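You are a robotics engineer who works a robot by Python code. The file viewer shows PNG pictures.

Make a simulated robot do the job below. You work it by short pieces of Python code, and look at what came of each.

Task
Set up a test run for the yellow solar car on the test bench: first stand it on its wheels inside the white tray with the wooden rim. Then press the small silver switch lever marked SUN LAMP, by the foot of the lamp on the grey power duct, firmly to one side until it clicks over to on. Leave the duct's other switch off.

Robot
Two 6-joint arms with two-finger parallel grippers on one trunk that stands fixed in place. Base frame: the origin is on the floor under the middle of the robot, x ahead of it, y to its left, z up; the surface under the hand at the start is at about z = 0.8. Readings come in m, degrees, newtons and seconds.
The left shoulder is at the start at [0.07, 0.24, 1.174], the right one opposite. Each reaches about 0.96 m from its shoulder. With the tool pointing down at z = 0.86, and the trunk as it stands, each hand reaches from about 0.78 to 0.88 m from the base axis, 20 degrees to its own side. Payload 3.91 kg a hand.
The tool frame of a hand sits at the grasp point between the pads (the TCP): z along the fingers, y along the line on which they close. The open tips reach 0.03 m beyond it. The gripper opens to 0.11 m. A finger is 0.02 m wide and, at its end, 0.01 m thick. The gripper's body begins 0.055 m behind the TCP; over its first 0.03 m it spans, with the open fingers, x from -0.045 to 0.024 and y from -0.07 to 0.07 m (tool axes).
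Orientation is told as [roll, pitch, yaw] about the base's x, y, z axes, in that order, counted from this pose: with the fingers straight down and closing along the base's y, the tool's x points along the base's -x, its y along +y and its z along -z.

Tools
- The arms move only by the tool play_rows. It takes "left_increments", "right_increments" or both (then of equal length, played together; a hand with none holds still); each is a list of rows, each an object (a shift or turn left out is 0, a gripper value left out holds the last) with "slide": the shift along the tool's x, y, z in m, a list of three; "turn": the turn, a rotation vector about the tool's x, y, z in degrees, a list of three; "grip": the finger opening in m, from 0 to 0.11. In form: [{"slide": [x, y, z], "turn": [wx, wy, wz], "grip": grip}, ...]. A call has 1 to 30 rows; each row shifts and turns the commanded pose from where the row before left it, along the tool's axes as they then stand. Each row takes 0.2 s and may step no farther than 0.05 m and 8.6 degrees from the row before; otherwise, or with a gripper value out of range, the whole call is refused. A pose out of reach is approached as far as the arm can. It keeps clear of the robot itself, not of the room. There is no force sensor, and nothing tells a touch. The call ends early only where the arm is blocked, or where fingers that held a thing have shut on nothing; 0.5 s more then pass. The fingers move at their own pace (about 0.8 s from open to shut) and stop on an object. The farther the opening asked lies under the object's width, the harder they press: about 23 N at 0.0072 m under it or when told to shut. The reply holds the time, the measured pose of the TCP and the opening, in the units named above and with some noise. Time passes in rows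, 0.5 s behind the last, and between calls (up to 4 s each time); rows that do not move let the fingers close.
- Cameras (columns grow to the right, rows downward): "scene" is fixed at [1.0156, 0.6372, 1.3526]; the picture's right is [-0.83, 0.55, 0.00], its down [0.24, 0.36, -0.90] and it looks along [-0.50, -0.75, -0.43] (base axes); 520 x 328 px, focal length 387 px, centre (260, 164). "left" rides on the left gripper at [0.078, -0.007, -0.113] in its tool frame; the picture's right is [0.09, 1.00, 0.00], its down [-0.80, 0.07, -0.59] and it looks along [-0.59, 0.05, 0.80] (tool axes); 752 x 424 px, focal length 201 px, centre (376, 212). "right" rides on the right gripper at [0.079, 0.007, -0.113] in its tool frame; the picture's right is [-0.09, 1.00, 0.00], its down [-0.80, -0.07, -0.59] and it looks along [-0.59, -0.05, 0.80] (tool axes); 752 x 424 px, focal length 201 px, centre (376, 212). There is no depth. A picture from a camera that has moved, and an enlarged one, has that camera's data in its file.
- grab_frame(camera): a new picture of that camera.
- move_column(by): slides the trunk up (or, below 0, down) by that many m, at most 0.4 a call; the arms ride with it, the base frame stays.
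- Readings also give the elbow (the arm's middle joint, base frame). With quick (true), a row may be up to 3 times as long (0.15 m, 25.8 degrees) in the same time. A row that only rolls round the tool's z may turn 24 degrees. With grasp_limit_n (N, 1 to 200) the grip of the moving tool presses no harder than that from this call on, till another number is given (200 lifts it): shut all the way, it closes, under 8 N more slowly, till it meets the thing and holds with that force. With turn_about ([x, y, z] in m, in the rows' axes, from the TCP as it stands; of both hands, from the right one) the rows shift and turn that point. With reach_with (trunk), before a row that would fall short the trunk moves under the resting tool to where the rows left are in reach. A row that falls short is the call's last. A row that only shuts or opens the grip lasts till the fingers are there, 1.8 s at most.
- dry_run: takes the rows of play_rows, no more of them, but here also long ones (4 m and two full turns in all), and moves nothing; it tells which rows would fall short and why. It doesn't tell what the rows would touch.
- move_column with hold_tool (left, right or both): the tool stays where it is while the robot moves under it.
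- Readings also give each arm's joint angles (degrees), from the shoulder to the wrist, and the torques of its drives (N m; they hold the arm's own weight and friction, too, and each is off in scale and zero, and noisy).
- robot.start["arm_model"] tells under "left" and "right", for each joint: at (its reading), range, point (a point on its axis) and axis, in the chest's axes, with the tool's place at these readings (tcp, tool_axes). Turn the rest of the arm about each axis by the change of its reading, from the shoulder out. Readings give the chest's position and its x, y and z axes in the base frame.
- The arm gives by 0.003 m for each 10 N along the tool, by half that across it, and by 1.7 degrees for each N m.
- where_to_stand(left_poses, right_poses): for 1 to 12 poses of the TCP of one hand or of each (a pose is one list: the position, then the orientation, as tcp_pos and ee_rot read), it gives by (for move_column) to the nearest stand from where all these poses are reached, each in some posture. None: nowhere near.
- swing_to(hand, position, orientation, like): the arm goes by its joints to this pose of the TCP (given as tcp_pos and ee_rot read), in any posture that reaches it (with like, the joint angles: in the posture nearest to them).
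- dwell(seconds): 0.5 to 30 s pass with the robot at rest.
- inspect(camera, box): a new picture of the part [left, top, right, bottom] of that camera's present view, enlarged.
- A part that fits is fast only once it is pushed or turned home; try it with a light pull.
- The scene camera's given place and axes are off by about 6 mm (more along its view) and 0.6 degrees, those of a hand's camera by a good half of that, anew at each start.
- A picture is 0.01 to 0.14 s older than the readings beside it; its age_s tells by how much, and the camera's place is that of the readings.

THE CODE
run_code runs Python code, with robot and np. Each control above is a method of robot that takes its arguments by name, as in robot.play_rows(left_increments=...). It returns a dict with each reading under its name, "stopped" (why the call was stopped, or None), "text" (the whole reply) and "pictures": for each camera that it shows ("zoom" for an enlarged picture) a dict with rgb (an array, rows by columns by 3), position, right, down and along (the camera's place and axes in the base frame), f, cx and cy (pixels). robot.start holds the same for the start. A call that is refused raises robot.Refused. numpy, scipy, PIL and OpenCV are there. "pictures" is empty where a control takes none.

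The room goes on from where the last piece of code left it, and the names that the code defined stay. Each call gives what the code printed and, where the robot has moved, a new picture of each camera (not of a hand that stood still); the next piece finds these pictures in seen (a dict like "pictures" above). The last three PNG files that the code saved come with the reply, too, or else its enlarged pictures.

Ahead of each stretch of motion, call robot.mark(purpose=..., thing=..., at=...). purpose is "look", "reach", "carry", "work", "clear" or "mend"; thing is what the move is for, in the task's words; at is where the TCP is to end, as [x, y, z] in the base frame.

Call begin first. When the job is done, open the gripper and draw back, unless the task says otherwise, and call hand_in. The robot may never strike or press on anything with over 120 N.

Request:
begin()

```text
The code runs in /workdir/runs/start0.
time: 0.0
left_tcp_pos: [0.4505, 0.3772, 1.032]
left_ee_rot: [0.0, 0.0, -0.1]
left_width: 0.1102
left_joint angles: [-21.5, 143.2, 0.0, 122.9, 127.4, -44.4, 27.7]
left_joint torques: [12.99, 12.46, -0.26, -3.82, 0.2, 0.04, 0.07]
left_elbow: [0.2082, 0.4874, 1.4717]
right_tcp_pos: [0.3882, -0.5881, 1.1894]
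right_ee_rot: [0.0, 0.1, 0.0]
right_width: 0.1099
right_joint angles: [26.7, 97.1, 0.0, 102.7, 103.1, -114.4, 13.9]
right_joint torques: [7.09, 16.79, 0.51, -1.38, -0.08, 0.22, 0.23]
right_elbow: [0.0642, -0.6473, 1.2264]
trunk travel left (down, up): [-0.669, 0.271]
chest position: [0.003, -0.0015, 1.1724]
chest axes: [[1.0, 0.0002, -0.002], [-0.0002, 1.0, 0.0008], [0.002, -0.0008, 1.0]]
at 0 s; pictures: scene, right, left
```

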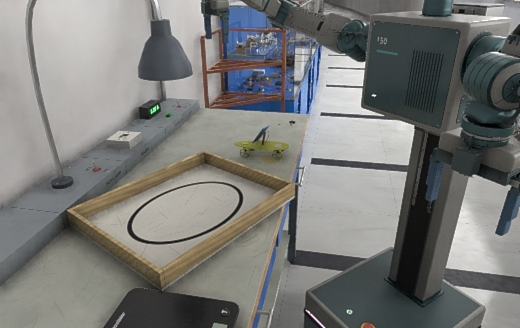

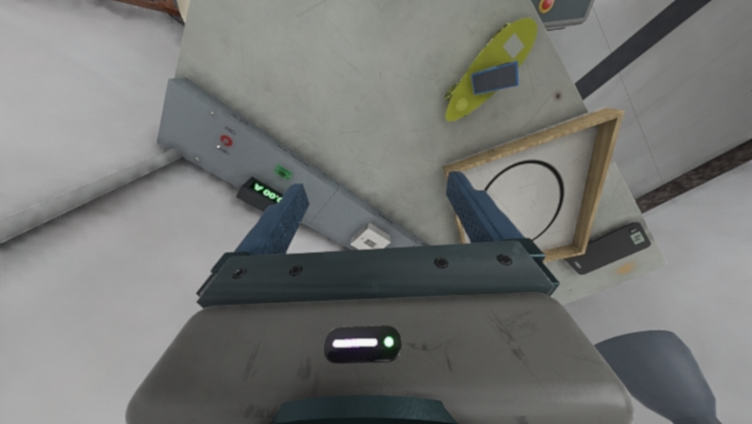

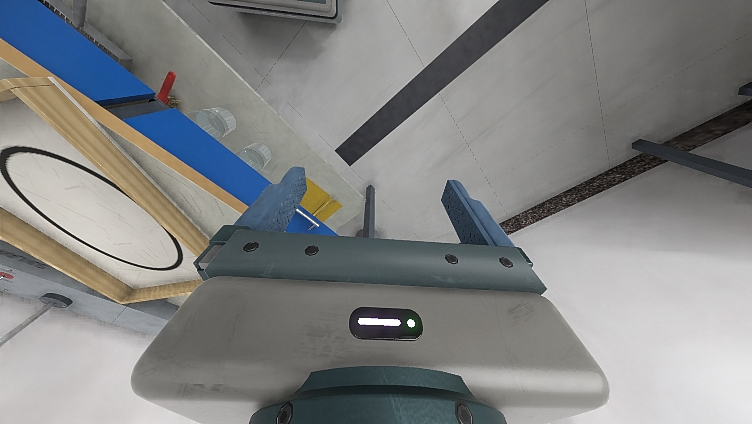

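```python
from PIL import Image
import json
S=robot.start
print({k:v for k,v in S.items() if k not in('pictures','text')})
for k,p in S['pictures'].items(): print(k,{a:b for a,b in p.items() if a!='rgb'})
z1=robot.inspect(camera='scene',box=[220,110,310,170])['pictures']['zoom']
z2=robot.inspect(camera='scene',box=[40,140,140,205])['pictures']['zoom']
z3=robot.inspect(camera='scene',box=[110,85,210,150])['pictures']['zoom']
print({a:b for a,b in z1.items() if a!='rgb'},z1['rgb'].shape)
```

```text
{'stopped': None, 'time': 0.0, 'left_tcp_pos': [0.4505, 0.3772, 1.032], 'left_ee_rot': [0.0, 0.0, -0.1], 'left_width': 0.1102, 'left_joint angles': [-21.5, 143.2, 0.0, 122.9, 127.4, -44.4, 27.7], 'left_joint torques': [12.99, 12.46, -0.26, -3.82, 0.2, 0.04, 0.07], 'left_elbow': [0.2082, 0.4874, 1.4717], 'right_tcp_pos': [0.3882, -0.5881, 1.1894], 'right_ee_rot': [0.0, 0.1, 0.0], 'right_width': 0.1099, 'right_joint angles': [26.7, 97.1, 0.0, 102.7, 103.1, -114.4, 13.9], 'right_joint torques': [7.09, 16.79, 0.51, -1.38, -0.08, 0.22, 0.23], 'right_elbow': [0.0642, -0.6473, 1.2264], 'trunk travel left (down, up)': [-0.669, 0.271], 'chest position': [0.003, -0.0015, 1.1724], 'chest axes': [[1.0, 0.0002, -0.002], [-0.0002, 1.0, 0.0008], [0.002, -0.0008, 1.0]], 'arm_model': {'left': {'at': [-21.55, 143.22, 0.0, 122.93, 127.37, -44.39, 27.69], 'range': [[-66.0, 170.0], [-23.0, 147.0], [0.0, 0.0], [2.0, 144.0], [-164.0, 164.0], [-115.0, 115.0], [-172.0, 172.0]], 'point': [[0.0677, 0.1667, 0.0007], [0.0677, 0.2409, 0.0006], [0.1037, 0.3146, 0.0923], [0.2063, 0.4866, 0.2988], [0.293, 0.4591, 0.2254], [0.4453, 0.3793, 0.0511], [0.4455, 0.3792, -0.0039]], 'axis': [[0.0, -1.0, 0.0008], [0.9308, -0.0003, -0.3654], [0.0, 0.0, 0.0], [-0.2188, 0.8006, -0.5579], [-0.6222, 0.326, 0.7117], [-0.4646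, -0.8855, -0.0006], [-0.0039, 0.0013, 1.0]], 'slides': [False, False, False, False, False, False, False], 'tcp': [0.446, 0.3791, -0.1389], 'tool_axes': [[-1.0, -0.0001, -0.0039], [-0.0001, 1.0, -0.0013], [0.0039, -0.0013, -1.0]]}, 'right': {'at': [26.74, 97.08, 0.0, 102.75, 103.1, -114.44, 13.89], 'range': [[-66.0, 170.0], [-23.0, 147.0], [0.0, 0.0], [2.0, 144.0], [-164.0, 164.0], [-115.0, 115.0], [-172.0, 172.0]], 'point': [[0.0677, -0.1649, 0.001], [0.0677, -0.2391, 0.001], [0.0608, -0.3611, 0.0146], [0.0627, -0.6459, 0.0555], [0.1672, -0.64, 0.1075], [0.3832, -0.5863, 0.2094], [0.3834, -0.5864, 0.1544]], 'axis': [[0.0, -1.0, 0.0008], [-0.8922, -0.0003, -0.4517], [0.0, 0.0, 0.0], [-0.4483, 0.124, 0.8853], [0.8825, 0.2193, 0.4161], [0.2404, -0.9707, 0.0016], [0.0029, -0.0009, -1.0]], 'slides': [False, False, False, False, False, False, False], 'tcp': [0.3838, -0.5865, 0.0194], 'tool_axes': [[-1.0, -0.0004, -0.0029], [-0.0004, 1.0, -0.0009], [0.0029, -0.0009, -1.0]]}}}
scene {'position': array([1.0156, 0.6372, 1.3526]), 'right': array([-0.8331,  0.5531,  0.    ]), 'down': array([ 0.2387,  0.3595, -0.9021]), 'along': array([-0.4989, -0.7516, -0.4316]), 'f': 387.1, 'cx': 260.0, 'cy': 164.0, 'age_s': 0.087}
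right {'position': array([ 0.3108, -0.5813,  1.3006]), 'right': array([ 8.680e-02,  9.963e-01, -7.000e-04]), 'down': array([ 0.8006, -0.0694,  0.5952]), 'along': array([ 0.5929, -0.0523, -0.8036]), 'f': 201.0, 'cx': 376.0, 'cy': 212.0, 'age_s': 0.047}
left {'position': array([0.3716, 0.3708, 1.1445]), 'right': array([-8.810e-02,  9.961e-01,  7.000e-04]), 'down': array([0.8009, 0.0704, 0.5946]), 'along': array([ 0.5923,  0.0529, -0.8041]), 'f': 201.0, 'cx': 376.0, 'cy': 212.0, 'age_s': 0.025}
{'position': array([1.0156, 0.6372, 1.3526]), 'right': array([-0.8331,  0.5531,  0.    ]), 'down': array([ 0.2387,  0.3595, -0.9021]), 'along': array([-0.4989, -0.7516, -0.4316]), 'f': 2116.0, 'cx': 232.7, 'cy': 295.2, 'age_s': 0.087} (328, 520, 3)
at 0 s; pictures: 002_zoom.png, 003_zoom.png, 004_zoom.png
```

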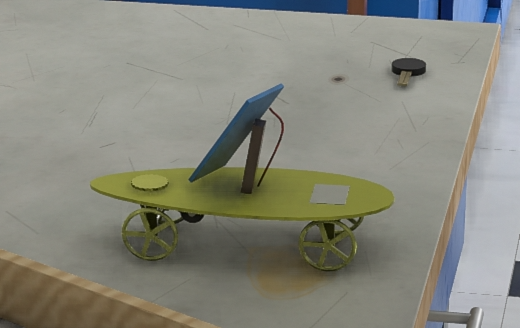

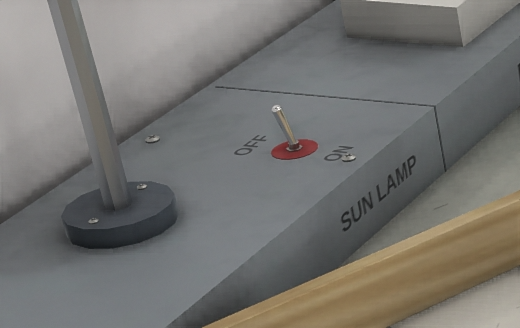

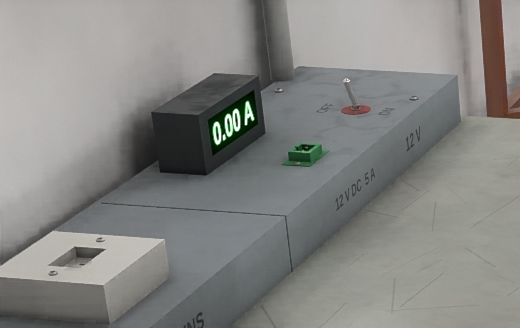

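```python
z4=robot.inspect(camera='right',box=[410,5,570,130])['pictures']['zoom']
z5=robot.inspect(camera='right',box=[430,90,680,290])['pictures']['zoom']
z6=robot.inspect(camera='left',box=[0,240,130,340])['pictures']['zoom']
for z in (z4,z5,z6): print({a:b for a,b in z.items() if a!='rgb'},z['rgb'].shape)
```

```text
{'position': array([ 0.3108, -0.5813,  1.3006]), 'right': array([ 8.680e-02,  9.963e-01, -7.000e-04]), 'down': array([ 0.8006, -0.0694,  0.5952]), 'along': array([ 0.5929, -0.0523, -0.8036]), 'f': 681.9, 'cx': -10.7, 'cy': 702.1, 'age_s': 0.047} (424, 752, 3)
{'position': array([ 0.3108, -0.5813,  1.3006]), 'right': array([ 8.680e-02,  9.963e-01, -7.000e-04]), 'down': array([ 0.8006, -0.0694,  0.5952]), 'along': array([ 0.5929, -0.0523, -0.8036]), 'f': 426.2, 'cx': -3.5, 'cy': 258.6, 'age_s': 0.047} (424, 752, 3)
{'position': array([0.3716, 0.3708, 1.1445]), 'right': array([-8.810e-02,  9.961e-01,  7.000e-04]), 'down': array([0.8009, 0.0704, 0.5946]), 'along': array([ 0.5923,  0.0529, -0.8041]), 'f': 852.4, 'cx': 1594.2, 'cy': -118.7, 'age_s': 0.025} (424, 752, 3)
at 0 s; pictures: 005_zoom.png, 006_zoom.png, 007_zoom.png
```

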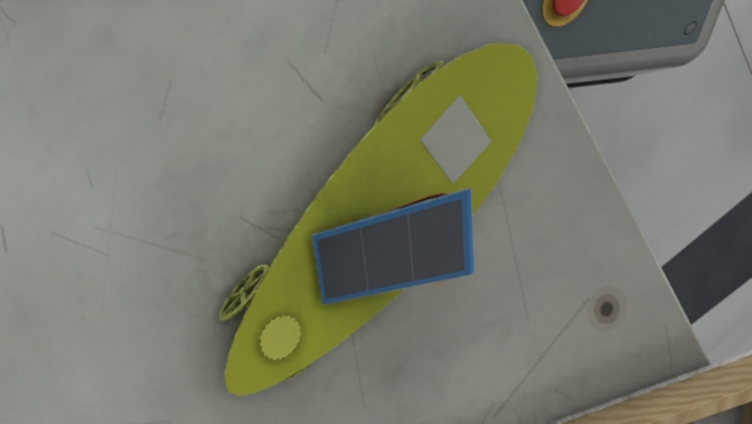

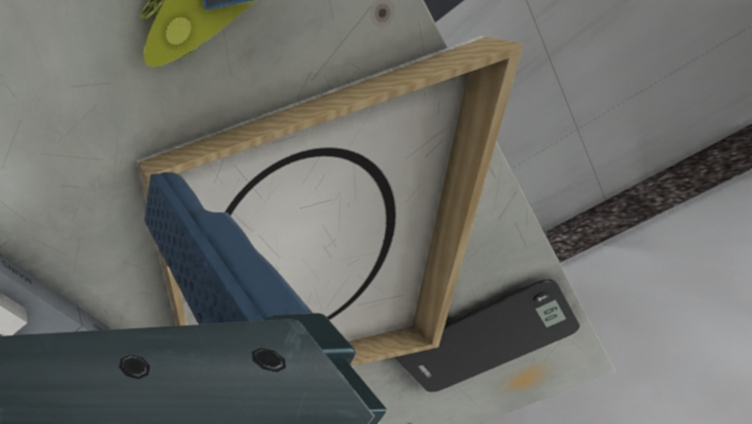

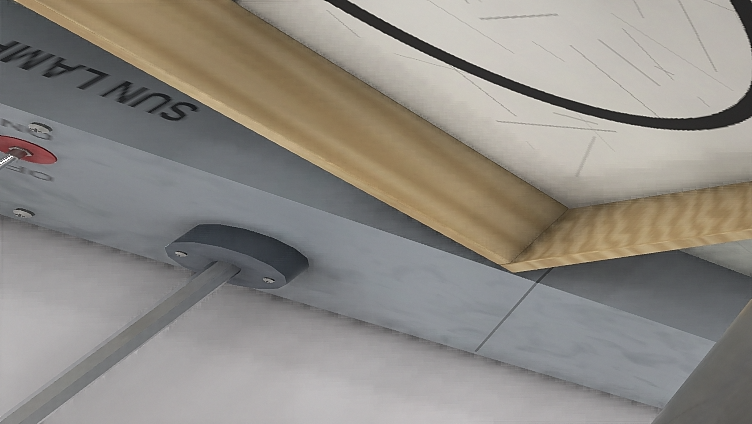

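```python
def ray(p,uv):
    d=p['along']+p['right']*(uv[0]-p['cx'])/p['f']+p['down']*(uv[1]-p['cy'])/p['f']
    return np.array(p['position'],float),d/np.linalg.norm(d)
def tri(*obs):
    A=np.zeros((3,3));b=np.zeros(3);rs=[]
    for p,uv in obs:
        o,d=ray(p,uv);M=np.eye(3)-np.outer(d,d);A+=M;b+=M@o;rs.append((o,M))
    x=np.linalg.solve(A,b)
    return x.round(4),[round(float(np.linalg.norm(M@(x-o))),4) for o,M in rs]
def onz(p,uv,z):
    o,d=ray(p,uv);return (o+d*(z-o[2])/d[2]).round(4)
def proj(p,X):
    v=np.array(X)-p['position'];w=v@p['along']
    return np.array([p['cx']+p['f']*(v@p['right'])/w,p['cy']+p['f']*(v@p['down'])/w])
sc,rc,lc=[S['pictures'][k] for k in('scene','right','left')]
print('gear',tri((z1,(150,182)),(z4,(281,338))))
print('sticker',tri((z1,(330,194)),(z4,(456,139))))
print('tip front',tri((z1,(91,185)),(z4,(233,392))))
print('tip rear',tri((z1,(394,198)),(z4,(525,50))))
print('panel top far',tri((z1,(281,84)),(z4,(471,190))))
print('panel top near',tri((z1,(247,101)),(z4,(473,273))))
print('panel low near',tri((z1,(189,178)),(z4,(323,303))))
print('tray c1',tri((sc,(204,152)),(z5,(137,160))))
print('tray c2',tri((sc,(297,184)),(z5,(521,44)),(lc,(52,77))))
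print('tray c3',tri((sc,(162,274)),(z5,(438,347))))
print('tray c4',tri((sc,(67,210)),(z6,(508,272))))
print('switch',tri((z2,(294,148)),(z6,(21,151))))
print('screw',tri((z2,(348,156)),(z6,(41,128))))
print('screw',tri((z2,(152,138)),(z6,(24,213))))
print('foot screws',tri((z2,(142,186)),(z6,(181,254))),tri((z2,(94,220)),(z6,(269,281))))
Image.fromarray(sc['rgb']).resize((1560,984),Image.LANCZOS).save('a.png')
```

```text
gear (array([ 0.388 , -0.4119,  0.8463]), [0.0057, 0.0057])
sticker (array([ 0.3034, -0.336 ,  0.844 ]), [0.0051, 0.0051])
tip front (array([ 0.4166, -0.4358,  0.8431]), [0.0056, 0.0056])
tip rear (array([ 0.2717, -0.312 ,  0.842 ]), [0.0049, 0.0049])
panel top far (array([ 0.3235, -0.3604,  0.9128]), [0.0045, 0.0045])
panel top near (array([ 0.3565, -0.3486,  0.9124]), [0.0047, 0.0047])
panel low near (array([ 0.3711, -0.3928,  0.8514]), [0.0056, 0.0056])
tray c1 (array([ 0.5244, -0.4375,  0.8382]), [0.0007, 0.0007])
tray c2 (array([ 0.4276, -0.068 ,  0.8362]), [0.0179, 0.0091, 0.0179])
tray c3 (array([0.861 , 0.0556, 0.8517]), [0.0079, 0.0079])
tray c4 (array([ 0.964 , -0.2834,  0.8496]), [0.0007, 0.0007])
switch (array([ 0.8526, -0.4705,  0.8503]), [0.0003, 0.0003])
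screw (array([ 0.8296, -0.4401,  0.8507]), [0.001, 0.001])
screw (array([ 0.9187, -0.5298,  0.8504]), [0.0005, 0.0005])
foot screws (array([ 0.9362, -0.4424,  0.8619]), [0.0002, 0.0002]) (array([ 0.9641, -0.4137,  0.8623]), [0.0001, 0.0001])
at 0 s; pictures: a.png
```

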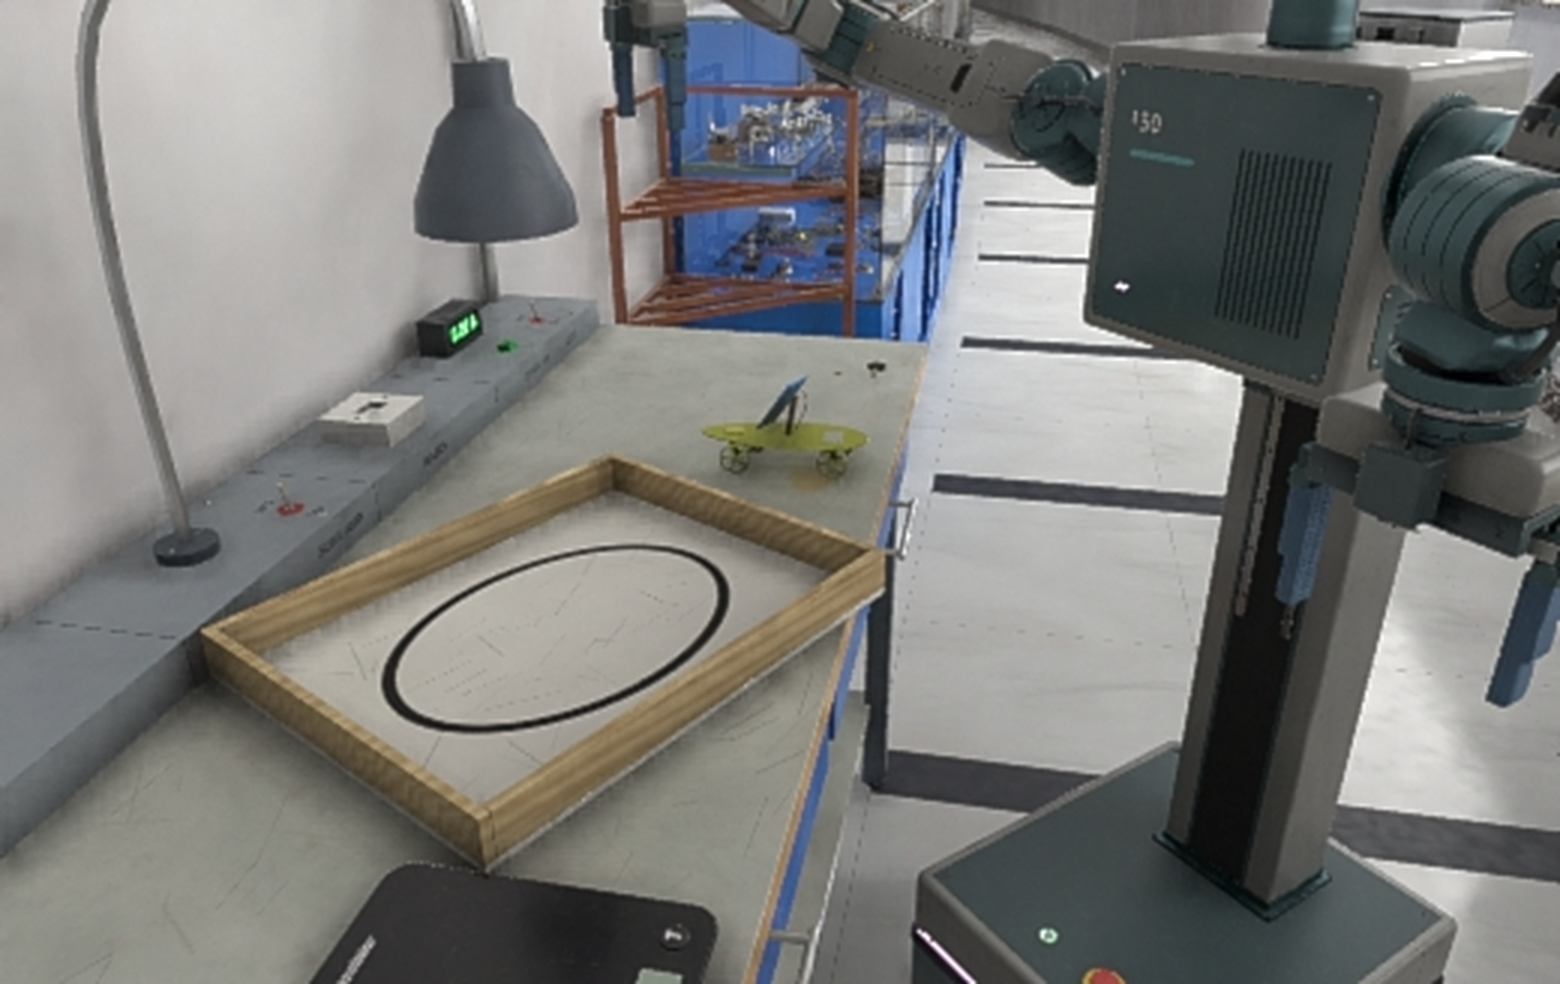

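```python
z7=robot.inspect(camera='scene',box=[110,0,250,90])['pictures']['zoom']
z8=robot.inspect(camera='right',box=[572,310,752,424])['pictures']['zoom']
z9=robot.inspect(camera='scene',box=[228,120,296,164])['pictures']['zoom']
```

```text
at 0 s; pictures: 008_zoom.png, 009_zoom.png, 010_zoom.png
```

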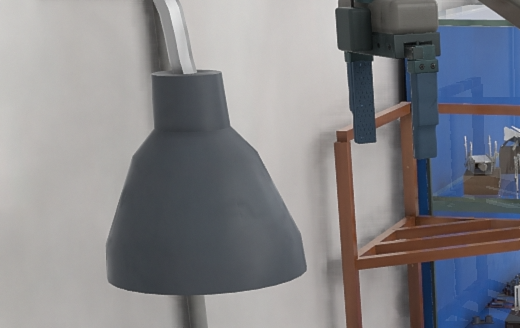

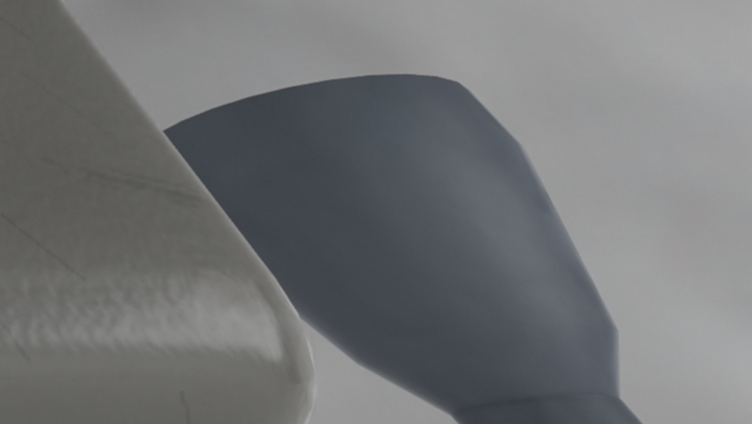

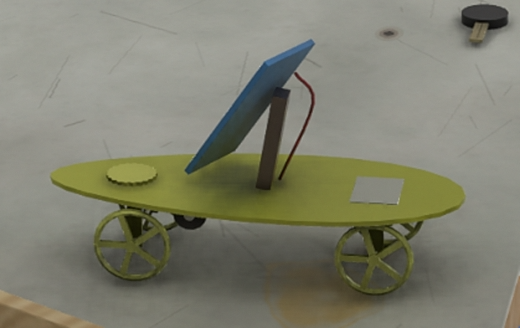

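```python
nk,_=tri((z7,(192,128)),(z8,(537,412)));print('neck',nk,_)
for z in (1.10,1.12,1.14,1.16,1.28,1.3): print(z,proj(z7,[nk[0],nk[1],z]))
print('radius',100/z7['f']*((np.array([nk[0],nk[1],1.14])-sc['position'])@sc['along']))
for s in(-1,1):
    print(proj(z7,[0.3882,-0.5881+s*0.06,1.1594]), proj(sc,[0.4505,0.3772+s*0.06,1.002])*3, proj(rc,[0.3882,-0.5881+s*0.06,1.1594]),proj(lc,[0.4505,0.3772+s*0.06,1.002]))
za=robot.inspect(camera='scene',box=[410,165,520,245])['pictures']['zoom']
for s in(-1,1): print(proj(za,[0.4505,0.3772+s*0.06,1.002]))
zb=robot.inspect(camera='right',box=[260,150,500,270])['pictures']['zoom']
for s in(-1,1):
  for dx in (-.01,.01): print(proj(zb,[0.3882+dx,-0.5881+s*0.055,1.1594]))
zc=robot.inspect(camera='right',box=[140,60,400,260])['pictures']['zoom']
```

```text
neck [ 0.7133 -0.2043  1.248 ] [0.0048, 0.0048]
1.1 [213.9286003  365.60406428]
1.12 [210.63014077 334.53474999]
1.14 [207.26660518 302.85246219]
1.16 [203.83604851 270.53887993]
1.28 [181.72595597  62.27638442]
1.3 [177.76468019  24.96377803]
radius 0.06202927837243921
[356.71875875 144.6570577 ] [1286.38494331  606.35632523] [302.27145682 190.4748923 ] [299.34235438 179.89589957]
[416.49881807 160.37487511] [1496.72857272  709.87909374] [452.7924335  178.92130348] [448.05716242 191.43417013]
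[146.01145701 152.17614582]
[433.46115983 293.64745696]
[139.85655696 114.59301676]
[162.08224012 181.74066439]
[588.77640856  78.77483666]
[579.08266212 150.90526824]
at 0 s; pictures: 011_zoom.png, 012_zoom.png, 013_zoom.png
```

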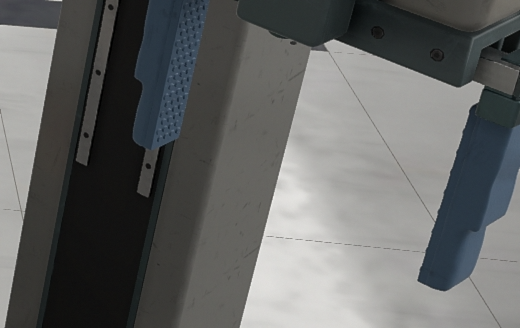

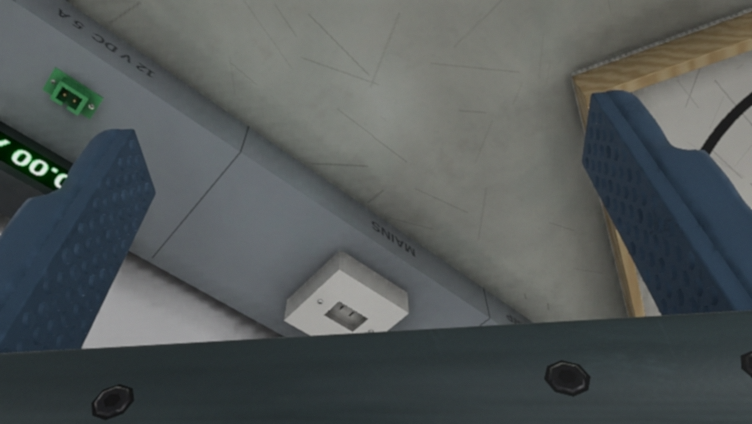

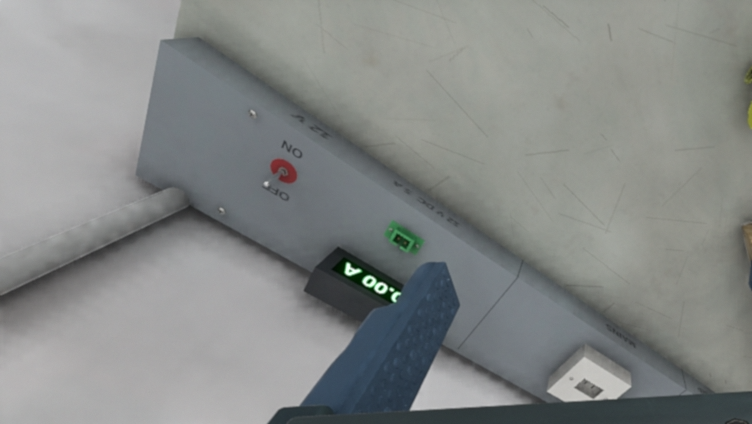

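```python
from scipy.spatial.transform import Rotation as Ro
from scipy.optimize import least_squares
zd=robot.inspect(camera='scene',box=[190,140,310,215])['pictures']['zoom']
ze=robot.inspect(camera='scene',box=[55,195,215,300])['pictures']['zoom']
zf=robot.inspect(camera='left',box=[0,50,200,163])['pictures']['zoom']
```

```text
at 0 s; pictures: 014_zoom.png, 015_zoom.png, 016_zoom.png
```

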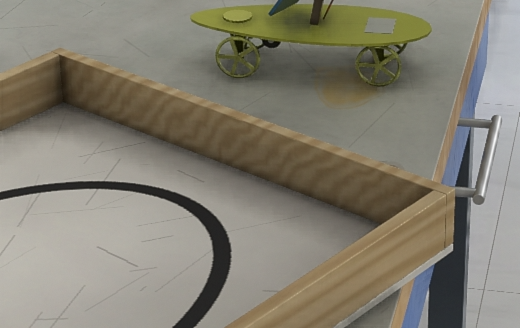

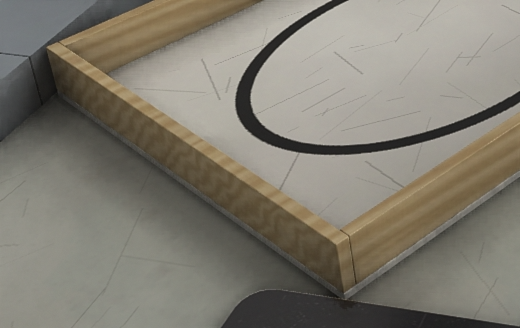

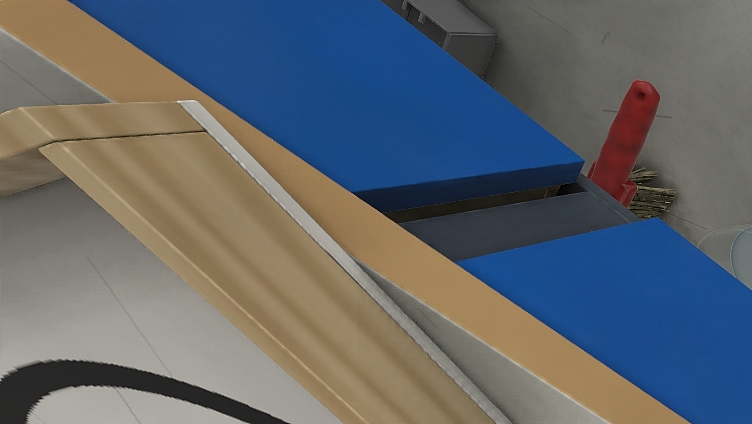

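```python
for p in (sc,z1,z2,z3,z7,z9,za,zd,ze): p['cam']='scene'
for p in (rc,z4,z5,z8,zb,zc): p['cam']='right'
for p in (lc,z6,zf): p['cam']='left'
OBS={
'sw12':[(z3,(355,109)),(zc,(284,171))],'tip12':[(z3,(346,79)),(zc,(266,185))],
's1':[(z3,(414,98)),(zc,(253,114))],'s2':[(z3,(279,90)),(zc,(222,210))],
'dc':[(z3,(458,75)),(zc,(161,41))],'seamTF':[(z3,(286,215)),(zb,(241,151))],
'seamBF':[(z3,(291,271)),(zb,(249,126))],'seamTB':[(z3,(101,203)),(zb,(152,257))],
'm1':[(z3,(100,239)),(zb,(320,301))],'m2':[(z3,(53,272)),(zb,(371,331))],
'seam2':[(z2,(436,106)),(zb,(490,317))],
'gear':[(z9,(132,173)),(z4,(281,338))],'sticker':[(z9,(377,190)),(z4,(456,139))],
'ptf':[(z9,(311,40)),(z4,(471,190))],'ptn':[(z9,(265,62)),(z4,(473,273))],'pln':[(z9,(185,170)),(z4,(323,303))],
'c1':[(zd,(59,48)),(zb,(574,78))],'c2':[(zd,(455,191)),(z5,(521,44)),(zf,(22,107))],
'c2b':[(zd,(453,250)),(zf,(196,100))],
'c3':[(ze,(337,245)),(z5,(438,347))],'c4':[(ze,(46,47)),(z6,(512,272))],
'sw':[(z2,(294,148)),(z6,(21,151))],'s3':[(z2,(348,156)),(z6,(41,128))],'s4':[(z2,(152,138)),(z6,(24,213))],
'f1':[(z2,(142,186)),(z6,(181,254))],'f2':[(z2,(94,220)),(z6,(269,281))],
}
KNOWN=[(z7,(365,142),[0.3882,-0.5881-0.06,1.1594],1.0),(z7,(426,157),[0.3882,-0.5881+0.06,1.1594],1.0),
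(za,(156,142),[0.4505,0.3772-0.06,1.002],1.0),(za,(444,282),[0.4505,0.3772+0.06,1.002],1.0)]
CI={'scene':0,'right':1,'left':2}
def corr(p,e):
    e=e[6*CI[p['cam']]:6*CI[p['cam']]+6]
    M=np.array([p['right'],p['down'],p['along']]).T
    M2=M@Ro.from_rotvec(e[3:]).as_matrix()
    q=dict(p);q['position']=p['position']+M@e[:3];q['right'],q['down'],q['along']=M2.T
    return q
def BA(OBS,KNOWN,extra=None):
    names=list(OBS);X0=np.array([tri(*OBS[n])[0] for n in names])
    sig=np.array([.004,.004,.008]+[np.radians(.45)]*3+([.0025]*3+[np.radians(.3)]*3)*2)
    def res(v):
        e=v[:18];X=dict(zip(names,v[18:].reshape(-1,3)));r=[e/sig]
        for n in names:
            for p,uv in OBS[n]: r.append((proj(corr(p,e),X[n])-uv)/1.5)
        for p,uv,P,w in KNOWN: r.append((proj(corr(p,e),P)-uv)/4*w)
        if extra: r.append(np.array(extra(X)))
        return np.concatenate(r)
    o=least_squares(res,np.r_[np.zeros(18),X0.ravel()],loss='soft_l1',x_scale=0.01)
    return o.x[:18],dict(zip(names,o.x[18:].reshape(-1,3).round(4))),o
def extra(X):
    r=[(X[a][2]-X[b][2])/.001 for a,b in [('sw','sw12'),('s1','s3'),('s2','s4'),('s1','s2'),('dc','seamTF'),('seamTF','seamTB'),('seam2','seamTF'),('c1','c2'),('c2','c3'),('c3','c4'),('c2b','seamBF')]]
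    return r
E,X,o=BA(OBS,KNOWN,extra)
print(E.reshape(3,6)[:,:3].round(4),np.degrees(E.reshape(3,6)[:,3:]).round(2),o.cost,np.abs(o.fun).max())
for n in X: print(n,X[n])
```

```text
[[-0.0007  0.0017 -0.004 ]
 [ 0.0001 -0.0017  0.0006]
 [-0.0006  0.0007  0.0006]] [[-0.09 -0.37  0.19]
 [ 0.18 -0.18 -0.13]
 [ 0.11 -0.   -0.16]] 14.089316377829478 7.347315924357171
sw12 [ 0.4176 -0.9261  0.8468]
tip12 [ 0.4221 -0.9302  0.8737]
s1 [ 0.3622 -0.9268  0.847 ]
s2 [ 0.4523 -1.017   0.847 ]
dc [ 0.2979 -0.975   0.846 ]
seamTF [ 0.5641 -0.7074  0.846 ]
seamBF [ 0.565  -0.7077  0.8013]
seamTB [ 0.6707 -0.8139  0.8458]
m1 [ 0.7124 -0.6587  0.8746]
m2 [ 0.756  -0.6148  0.8747]
seam2 [ 0.7752 -0.4954  0.8458]
gear [ 0.3902 -0.4157  0.8426]
sticker [ 0.3052 -0.3401  0.8405]
ptf [ 0.3251 -0.3641  0.9097]
ptn [ 0.3582 -0.3524  0.9096]
pln [ 0.3734 -0.3962  0.8468]
c1 [ 0.5331 -0.4379  0.8428]
c2 [ 0.4288 -0.088   0.8445]
c2b [ 0.4287 -0.0867  0.8012]
c3 [0.8649 0.0523 0.8454]
c4 [ 0.9746 -0.291   0.8457]
sw [ 0.8613 -0.4816  0.8468]
s3 [ 0.8381 -0.4504  0.847 ]
s4 [ 0.9285 -0.5413  0.847 ]
f1 [ 0.9457 -0.4526  0.8586]
f2 [ 0.9739 -0.4234  0.8591]
at 0 s; pictures: none, as the robot has not moved
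```

```python
import cv2
C=lambda p:corr(p,E)
def ortho(p,c,ang,z,hw,hh,s=0.0003):
    u=np.array([np.cos(ang),np.sin(ang)]);v=np.array([-u[1],u[0]])
    U,V=np.meshgrid(np.arange(-hw,hw,s),np.arange(hh,-hh,-s))
    P=np.dstack([c[0]+U*u[0]+V*v[0],c[1]+U*u[1]+V*v[1],0*U+z])-p['position']
    w=P@p['along']
    return cv2.remap(p['rgb'],(p['cx']+p['f']*(P@p['right'])/w-.5).astype('f4'),(p['cy']+p['f']*(P@p['down'])/w-.5).astype('f4'),cv2.INTER_CUBIC)
pts=[(233,392),(225,372),(237,330),(270,267),(310,205),(376,124),(445,62),(490,44),(525,50),(537,78),(526,130),(500,180),(395,297),(340,343),(290,376),(250,394)]
W=np.array([onz(C(z4),p,0.8395)[:2] for p in pts])
print(cv2.fitEllipse((W*1000).astype('f4')))
pts=[(52,175),(90,160),(150,154),(340,159),(420,172),(464,196),(430,215),(340,220),(240,213),(150,203),(80,189)]
W2=np.array([onz(C(z9),p,0.840)[:2] for p in pts])
print(cv2.fitEllipse((W2*1000).astype('f4')))
for n,uv in dict(wf=(133,280),wr=(374,293)).items(): print(n,onz(C(z9),uv,0.801))
for n,uv in dict(wf=(133,245),wr=(374,260),mot=(187,216)).items(): print(n,onz(C(z9),uv,0.819))
for n,uv in dict(wf=(244,293),wr=(410,93)).items(): print(n,onz(C(z4),uv,0.819))
print('post',onz(C(z9),(264,187),0.840),'wire',onz(C(z9),(281,180),0.840))
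print('neck',tri((C(z7),(192,128)),(C(z8),(537,412))))
```

```text
((343.12481689453125, -374.0598449707031), (77.0860366821289, 193.4888458251953), 47.8208122253418)
((343.2105407714844, -374.9084167480469), (72.66792297363281, 193.01397705078125), 46.22599411010742)
wf [ 0.4048 -0.3923  0.801 ]
wr [ 0.3216 -0.3191  0.801 ]
wf [ 0.405  -0.3911  0.819 ]
wr [ 0.3239 -0.3163  0.819 ]
mot [ 0.3669 -0.4054  0.819 ]
wf [ 0.368  -0.4336  0.819 ]
wr [ 0.2835 -0.3587  0.819 ]
post [ 0.3456 -0.3727  0.84  ] wire [ 0.3346 -0.3752  0.84  ]
neck (array([ 0.7209, -0.1979,  1.2457]), [0.0016, 0.0016])
at 0 s; pictures: none, as the robot has not moved
```

```python
from scipy.interpolate import PchipInterpolator
R0=np.diag([-1.,1,-1])
def Rm(rpy): return Ro.from_euler('xyz',rpy,degrees=True).as_matrix()@R0
cmd=np.array([0.3882,-0.5881,1.1894,0,0.05,0.0])
def plan(wps,start=None,step=0.036,astep=6.5,nmin=2):
    W=np.array([cmd if start is None else start]+list(wps),float)
    d=np.maximum(np.linalg.norm(np.diff(W[:,:3],axis=0),axis=1)/step,np.linalg.norm(np.diff(W[:,3:],axis=0),axis=1)/astep)
    s=np.r_[0,np.cumsum(d)];f=PchipInterpolator(s,W,axis=0)
    n=max(nmin,int(np.ceil(s[-1]+2)))
    w=np.minimum(1,np.minimum(np.arange(n)+1,n-np.arange(n))/3.)
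    P=f(np.r_[0,np.cumsum(w)]/w.sum()*s[-1]);rows=[]
    for a,b in zip(P[:-1],P[1:]):
        Ra,Rb=Rm(a[3:]),Rm(b[3:])
        rows.append(dict(slide=(Ra.T@(b[:3]-a[:3])).tolist(),turn=Ro.from_matrix(Ra.T@Rb).as_rotvec(degrees=True).tolist()))
    return rows,P
def show(r):
    print({k:v for k,v in r.items() if k.startswith('right') or k in('stopped','time','chest position')})
def play(rows,P,**k):
    global cmd,last
    last=robot.play_rows(right_increments=rows,**k);show(last)
    cmd=P[-1].copy() if not last['stopped'] else np.r_[last['right_tcp_pos'],last['right_ee_rot']]
    return last
rows,P=plan([[0.352,-0.42,1.04,0,0,-33],[0.343,-0.374,0.96,0,0,-42.7]])
print(len(rows),robot.dry_run(right_increments=rows)['text'])
for pose in ([0.343,-0.374,0.86,0,0,-42.7],[0.625,-0.225,0.865,0,0,-42.7],[0.868,-0.489,0.89,0,-35,-45],[0.868,-0.489,0.89,0,-30,-45],[0.835,-0.46,0.888,0,-30,20],[0.835,-0.46,0.888,0,-35,30],[0.83,-0.465,0.888,0,-35,45]):
    print(pose,robot.where_to_stand(right_poses=[pose])['text'])
```

```text
11 right hand would fall short: row 2, 3, 4, 5, 6, 7, 8, 9, 10, 11 (row 2: joint 5 at its end (1 is at the shoulder); short by 0.025 m and 4.0 degrees; another posture of the arm reaches the last pose; with reach_with the robot looks for a place from which the rows are in reach)
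[0.343, -0.374, 0.86, 0, 0, -42.7] by: 0.0
[0.625, -0.225, 0.865, 0, 0, -42.7] by: 0.1
[0.868, -0.489, 0.89, 0, -35, -45] by: None
[0.868, -0.489, 0.89, 0, -30, -45] by: None
[0.835, -0.46, 0.888, 0, -30, 20] by: -0.1
[0.835, -0.46, 0.888, 0, -35, 30] by: -0.1
[0.83, -0.465, 0.888, 0, -35, 45] by: None
at 0 s; pictures: scene
```

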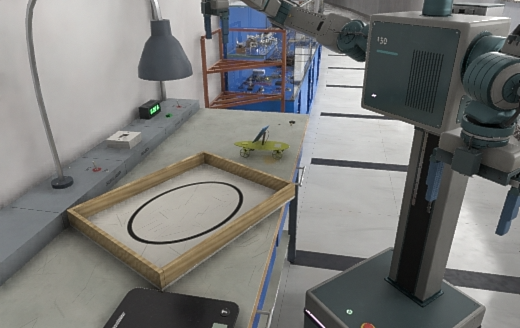

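```python
AM=S['arm_model']['right'];at=np.array(AM['at']);rng=np.array(AM['range']);JP=np.array(AM['point']);JA=np.array(AM['axis'])
CH=np.array(S['chest position']);CA=np.array(S['chest axes']).T
act=[0,1,3,4,5,6]
def fk(q,dz=0):
    R=CA.copy();t=CH+[0,0,dz];pts=[]
    for i in range(7):
        pts.append(R@JP[i]+t)
        if i==2: continue
        Ri=Ro.from_rotvec(JA[i]/np.linalg.norm(JA[i])*np.radians(q[i]-at[i])).as_matrix()
        t=t+R@(JP[i]-Ri@JP[i]);R=R@Ri
    return R@np.array(AM['tcp'])+t,R@np.array(AM['tool_axes']).T,np.array(pts)
def ik(pose,q0,dz=0):
    Rt=Rm(pose[3:])
    def r(v):
        q=np.zeros(7);q[act]=v;p,R,_=fk(q,dz)
        return np.r_[p-pose[:3],0.3*Ro.from_matrix(Rt.T@R).as_rotvec()]
    o=least_squares(r,np.array(q0,float)[act],method='lm');q=np.zeros(7);q[act]=o.x
    return q,np.linalg.norm(o.fun)
def marg(q): return np.minimum(q-rng[:,0],rng[:,1]-q)[act].min()
def trace(P,q,dz=0,ev=1):
    for i,p in enumerate(P):
        q,e=ik(p,q,dz);pts=fk(q,dz)[2]
        if i%ev==0 or i==len(P)-1: print(p.round(3),q[act].round(0),'err',round(e,3),'m',round(marg(q)),'elb',pts[3].round(2),'wr',pts[5].round(2))
    return q
np.set_printoptions(suppress=True,linewidth=200)
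print(fk(at)[0])
q=trace(P,at)
rows2,P2=plan([[0.343,-0.374,0.86,0,0,-42.7]],P[-1]);q=trace(P2,q,ev=9)
rows2,P2=plan([[0.36,-0.365,0.935,0,0,-42.7],[0.555,-0.25,0.935,0,0,-42.7],[0.625,-0.225,0.865,0,0,-42.7]],P2[-1]);q=trace(P2,q)
rows2,P2=plan([[0.835,-0.46,0.888,0,-30,20]],P2[-1]);q=trace(P2,q)
```

```text
[ 0.3869561  -0.58793876  1.1905632 ]
[ 0.388 -0.588  1.189  0.     0.05   0.   ] [  26.   98.  103.  104. -113.   14.] err 0.0 m 2 elb [ 0.06 -0.65  1.23] wr [ 0.39 -0.59  1.38]
[ 0.386 -0.577  1.183  0.     0.046 -2.04 ] [  30.   92.  105.  101. -119.   19.] err 0.0 m -4 elb [ 0.08 -0.65  1.2 ] wr [ 0.39 -0.58  1.37]
[ 0.381 -0.557  1.17   0.     0.037 -6.007] [  31.   90.  109.  101. -120.   27.] err 0.005 m -5 elb [ 0.09 -0.65  1.18] wr [ 0.39 -0.56  1.36]
[  0.375  -0.527   1.149   0.      0.026 -11.68 ] [  28.   90.  114.  102. -117.   38.] err 0.01 m -2 elb [ 0.09 -0.65  1.18] wr [ 0.38 -0.52  1.34]
[  0.369  -0.5     1.127   0.      0.016 -17.033] [  25.   90.  119.  103. -113.   49.] err 0.013 m 2 elb [ 0.09 -0.65  1.18] wr [ 0.38 -0.49  1.32]
[  0.363  -0.474   1.102   0.      0.008 -22.079] [  22.   90.  124.  103. -109.   58.] err 0.014 m 6 elb [ 0.09 -0.65  1.18] wr [ 0.38 -0.47  1.3 ]
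[  0.358  -0.45    1.077   0.      0.003 -26.831] [  18.   90.  129.  101. -105.   67.] err 0.012 m 10 elb [ 0.09 -0.65  1.18] wr [ 0.37 -0.44  1.27]
[  0.354  -0.428   1.051   0.      0.    -31.302] [  13.   90.  133.   99. -101.   75.] err 0.009 m 11 elb [ 0.09 -0.65  1.18] wr [ 0.36 -0.42  1.24]
[  0.35   -0.408   1.023   0.      0.    -35.473] [  8.  90. 136.  96. -96.  82.] err 0.003 m 8 elb [ 0.09 -0.65  1.18] wr [ 0.35 -0.41  1.21]
[  0.346  -0.39    0.992   0.      0.    -39.251] [   9.   77.  139.   88. -106.   89.] err 0.0 m 5 elb [ 0.11 -0.64  1.09] wr [ 0.35 -0.39  1.18]
[  0.344  -0.379   0.971   0.      0.    -41.582] [   9.   69.  140.   83. -112.   92.] err 0.0 m 3 elb [ 0.11 -0.62  1.03] wr [ 0.34 -0.38  1.16]
[  0.343  -0.374   0.96    0.      0.    -42.7  ] [   8.   65.  140.   80. -114.   92.] err 0.0 m 1 elb [ 0.11 -0.61  1.01] wr [ 0.34 -0.37  1.15]
[  0.343  -0.374   0.96    0.      0.    -42.7  ] [   8.   65.  140.   80. -114.   92.] err 0.0 m 1 elb [ 0.11 -0.61  1.01] wr [ 0.34 -0.37  1.15]
[  0.343  -0.374   0.86    0.      0.    -42.7  ] [  -6.   55.  136.   60. -110.   82.] err 0.0 m 5 elb [ 0.07 -0.57  0.93] wr [ 0.34 -0.37  1.05]
[  0.343  -0.374   0.86    0.      0.    -42.7  ] [  -6.   55.  136.   60. -110.   82.] err 0.0 m 5 elb [ 0.07 -0.57  0.93] wr [ 0.34 -0.37  1.05]
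[  0.344  -0.374   0.874   0.      0.    -42.7  ] [  -4.   56.  137.   63. -111.   83.] err 0.0 m 4 elb [ 0.07 -0.58  0.94] wr [ 0.34 -0.37  1.06]
[  0.348  -0.372   0.903   0.      0.    -42.7  ] [   1.   57.  138.   67. -114.   86.] err 0.0 m 1 elb [ 0.09 -0.59  0.95] wr [ 0.35 -0.37  1.09]
[  0.357  -0.367   0.933   0.      0.    -42.7  ] [   8.   54.  138.   71. -122.   88.] err 0.0 m -7 elb [ 0.13 -0.57  0.94] wr [ 0.36 -0.37  1.12]
[  0.371  -0.359   0.935   0.      0.    -42.7  ] [  12.   47.  136.   67. -129.   86.] err 0.0 m -14 elb [ 0.15 -0.54  0.9 ] wr [ 0.37 -0.36  1.13]
[  0.394  -0.344   0.935   0.      0.    -42.7  ] [  17.   36.  134.   58. -138.   81.] err 0.0 m -23 elb [ 0.19 -0.48  0.86] wr [ 0.39 -0.34  1.13]
[  0.424  -0.325   0.935   0.      0.    -42.7  ] [  22.   26.  130.   45. -145.   72.] err 0.0 m -30 elb [ 0.23 -0.42  0.84] wr [ 0.42 -0.33  1.13]
[  0.458  -0.304   0.935   0.      0.    -42.7  ] [  26.   17.  125.   29. -148.   61.] err 0.0 m -33 elb [ 0.26 -0.36  0.83] wr [ 0.46 -0.3   1.13]
[  0.493  -0.282   0.935   0.      0.    -42.7  ] [  29.   10.  119.   16. -148.   51.] err 0.0 m -33 elb [ 0.29 -0.31  0.83] wr [ 0.49 -0.28  1.13]
[  0.527  -0.264   0.935   0.      0.    -42.7  ] [  33.    5.  113.    7. -146.   46.] err 0.0 m -31 elb [ 0.31 -0.27  0.84] wr [ 0.53 -0.26  1.13]
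[  0.555  -0.25    0.935   0.      0.    -42.7  ] [  35.    2.  108.    2. -143.   44.] err 0.0 m -28 elb [ 0.32 -0.25  0.85] wr [ 0.56 -0.25  1.12]
[  0.58   -0.24    0.923   0.      0.    -42.7  ] [  36.   -0.  103.   -0. -139.   43.] err 0.0 m -24 elb [ 0.33 -0.24  0.85] wr [ 0.58 -0.24  1.11]
[  0.603  -0.232   0.897   0.      0.    -42.7  ] [  36.   -1.   97.   -2. -133.   42.] err 0.0 m -18 elb [ 0.33 -0.23  0.85] wr [ 0.6  -0.23  1.09]
[  0.618  -0.227   0.875   0.      0.    -42.7  ] [  36.   -2.   94.   -2. -129.   43.] err 0.0 m -14 elb [ 0.33 -0.23  0.85] wr [ 0.62 -0.23  1.07]
[  0.625  -0.225   0.865   0.      0.    -42.7  ] [  36.   -2.   92.   -2. -127.   43.] err 0.0 m -12 elb [ 0.33 -0.23  0.85] wr [ 0.62 -0.22  1.06]
[  0.625  -0.225   0.865   0.      0.    -42.7  ] [  36.   -2.   92.   -2. -127.   43.] err 0.0 m -12 elb [ 0.33 -0.23  0.85] wr [ 0.62 -0.22  1.06]
[  0.631  -0.232   0.866   0.     -0.909 -40.8  ] [  36.   -1.   91.   -2. -126.   40.] err 0.0 m -11 elb [ 0.33 -0.23  0.85] wr [ 0.63 -0.23  1.06]
[  0.644  -0.246   0.867   0.     -2.727 -37.   ] [  37.    0.   89.   -2. -124.   36.] err 0.0 m -9 elb [ 0.34 -0.24  0.86] wr [ 0.64 -0.24  1.06]
[  0.663  -0.268   0.869   0.     -5.455 -31.3  ] [  39.    2.   87.   -1. -121.   29.] err 0.0 m -6 elb [ 0.34 -0.26  0.87] wr [ 0.65 -0.26  1.06]
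[  0.682  -0.289   0.871   0.     -8.182 -25.6  ] [  40.    5.   84.    0. -117.   23.] err 0.0 m -2 elb [ 0.35 -0.27  0.87] wr [ 0.66 -0.28  1.06]
[  0.701  -0.31    0.873   0.    -10.909 -19.9  ] [  41.    7.   82.    2. -113.   17.] err 0.0 m 2 elb [ 0.35 -0.29  0.88] wr [ 0.67 -0.3   1.06]
[  0.72   -0.332   0.875   0.    -13.636 -14.2  ] [  43.    9.   79.    5. -108.   11.] err 0.0 m 7 elb [ 0.36 -0.31  0.89] wr [ 0.68 -0.32  1.06]
[  0.74   -0.353   0.878   0.    -16.364  -8.5  ] [  44.   12.   75.    8. -103.    5.] err 0.0 m 12 elb [ 0.36 -0.32  0.9 ] wr [ 0.69 -0.35  1.06]
[  0.759  -0.375   0.88    0.    -19.091  -2.8  ] [ 46.  14.  71.  12. -98.  -2.] err 0.0 m 17 elb [ 0.37 -0.34  0.91] wr [ 0.7  -0.37  1.06]
[  0.778  -0.396   0.882   0.    -21.818   2.9  ] [ 48.  16.  67.  16. -94.  -9.] err 0.0 m 21 elb [ 0.38 -0.35  0.92] wr [ 0.71 -0.4   1.06]
[  0.797  -0.417   0.884   0.    -24.545   8.6  ] [ 50.  18.  61.  20. -89. -17.] err 0.0 m 26 elb [ 0.38 -0.37  0.94] wr [ 0.72 -0.43  1.06]
[  0.816  -0.439   0.886   0.    -27.273  14.3  ] [ 54.  20.  53.  24. -84. -25.] err 0.0 m 31 elb [ 0.39 -0.38  0.96] wr [ 0.73 -0.46  1.05]
[  0.829  -0.453   0.887   0.    -29.091  18.1  ] [ 56.  21.  47.  27. -80. -32.] err 0.0 m 35 elb [ 0.4  -0.39  0.98] wr [ 0.74 -0.48  1.05]
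[  0.835  -0.46    0.888   0.    -30.     20.   ] [ 58.  22.  43.  29. -79. -36.] err 0.0 m 36 elb [ 0.41 -0.39  0.99] wr [ 0.75 -0.49  1.05]
at 0 s; pictures: none, as the robot has not moved
```

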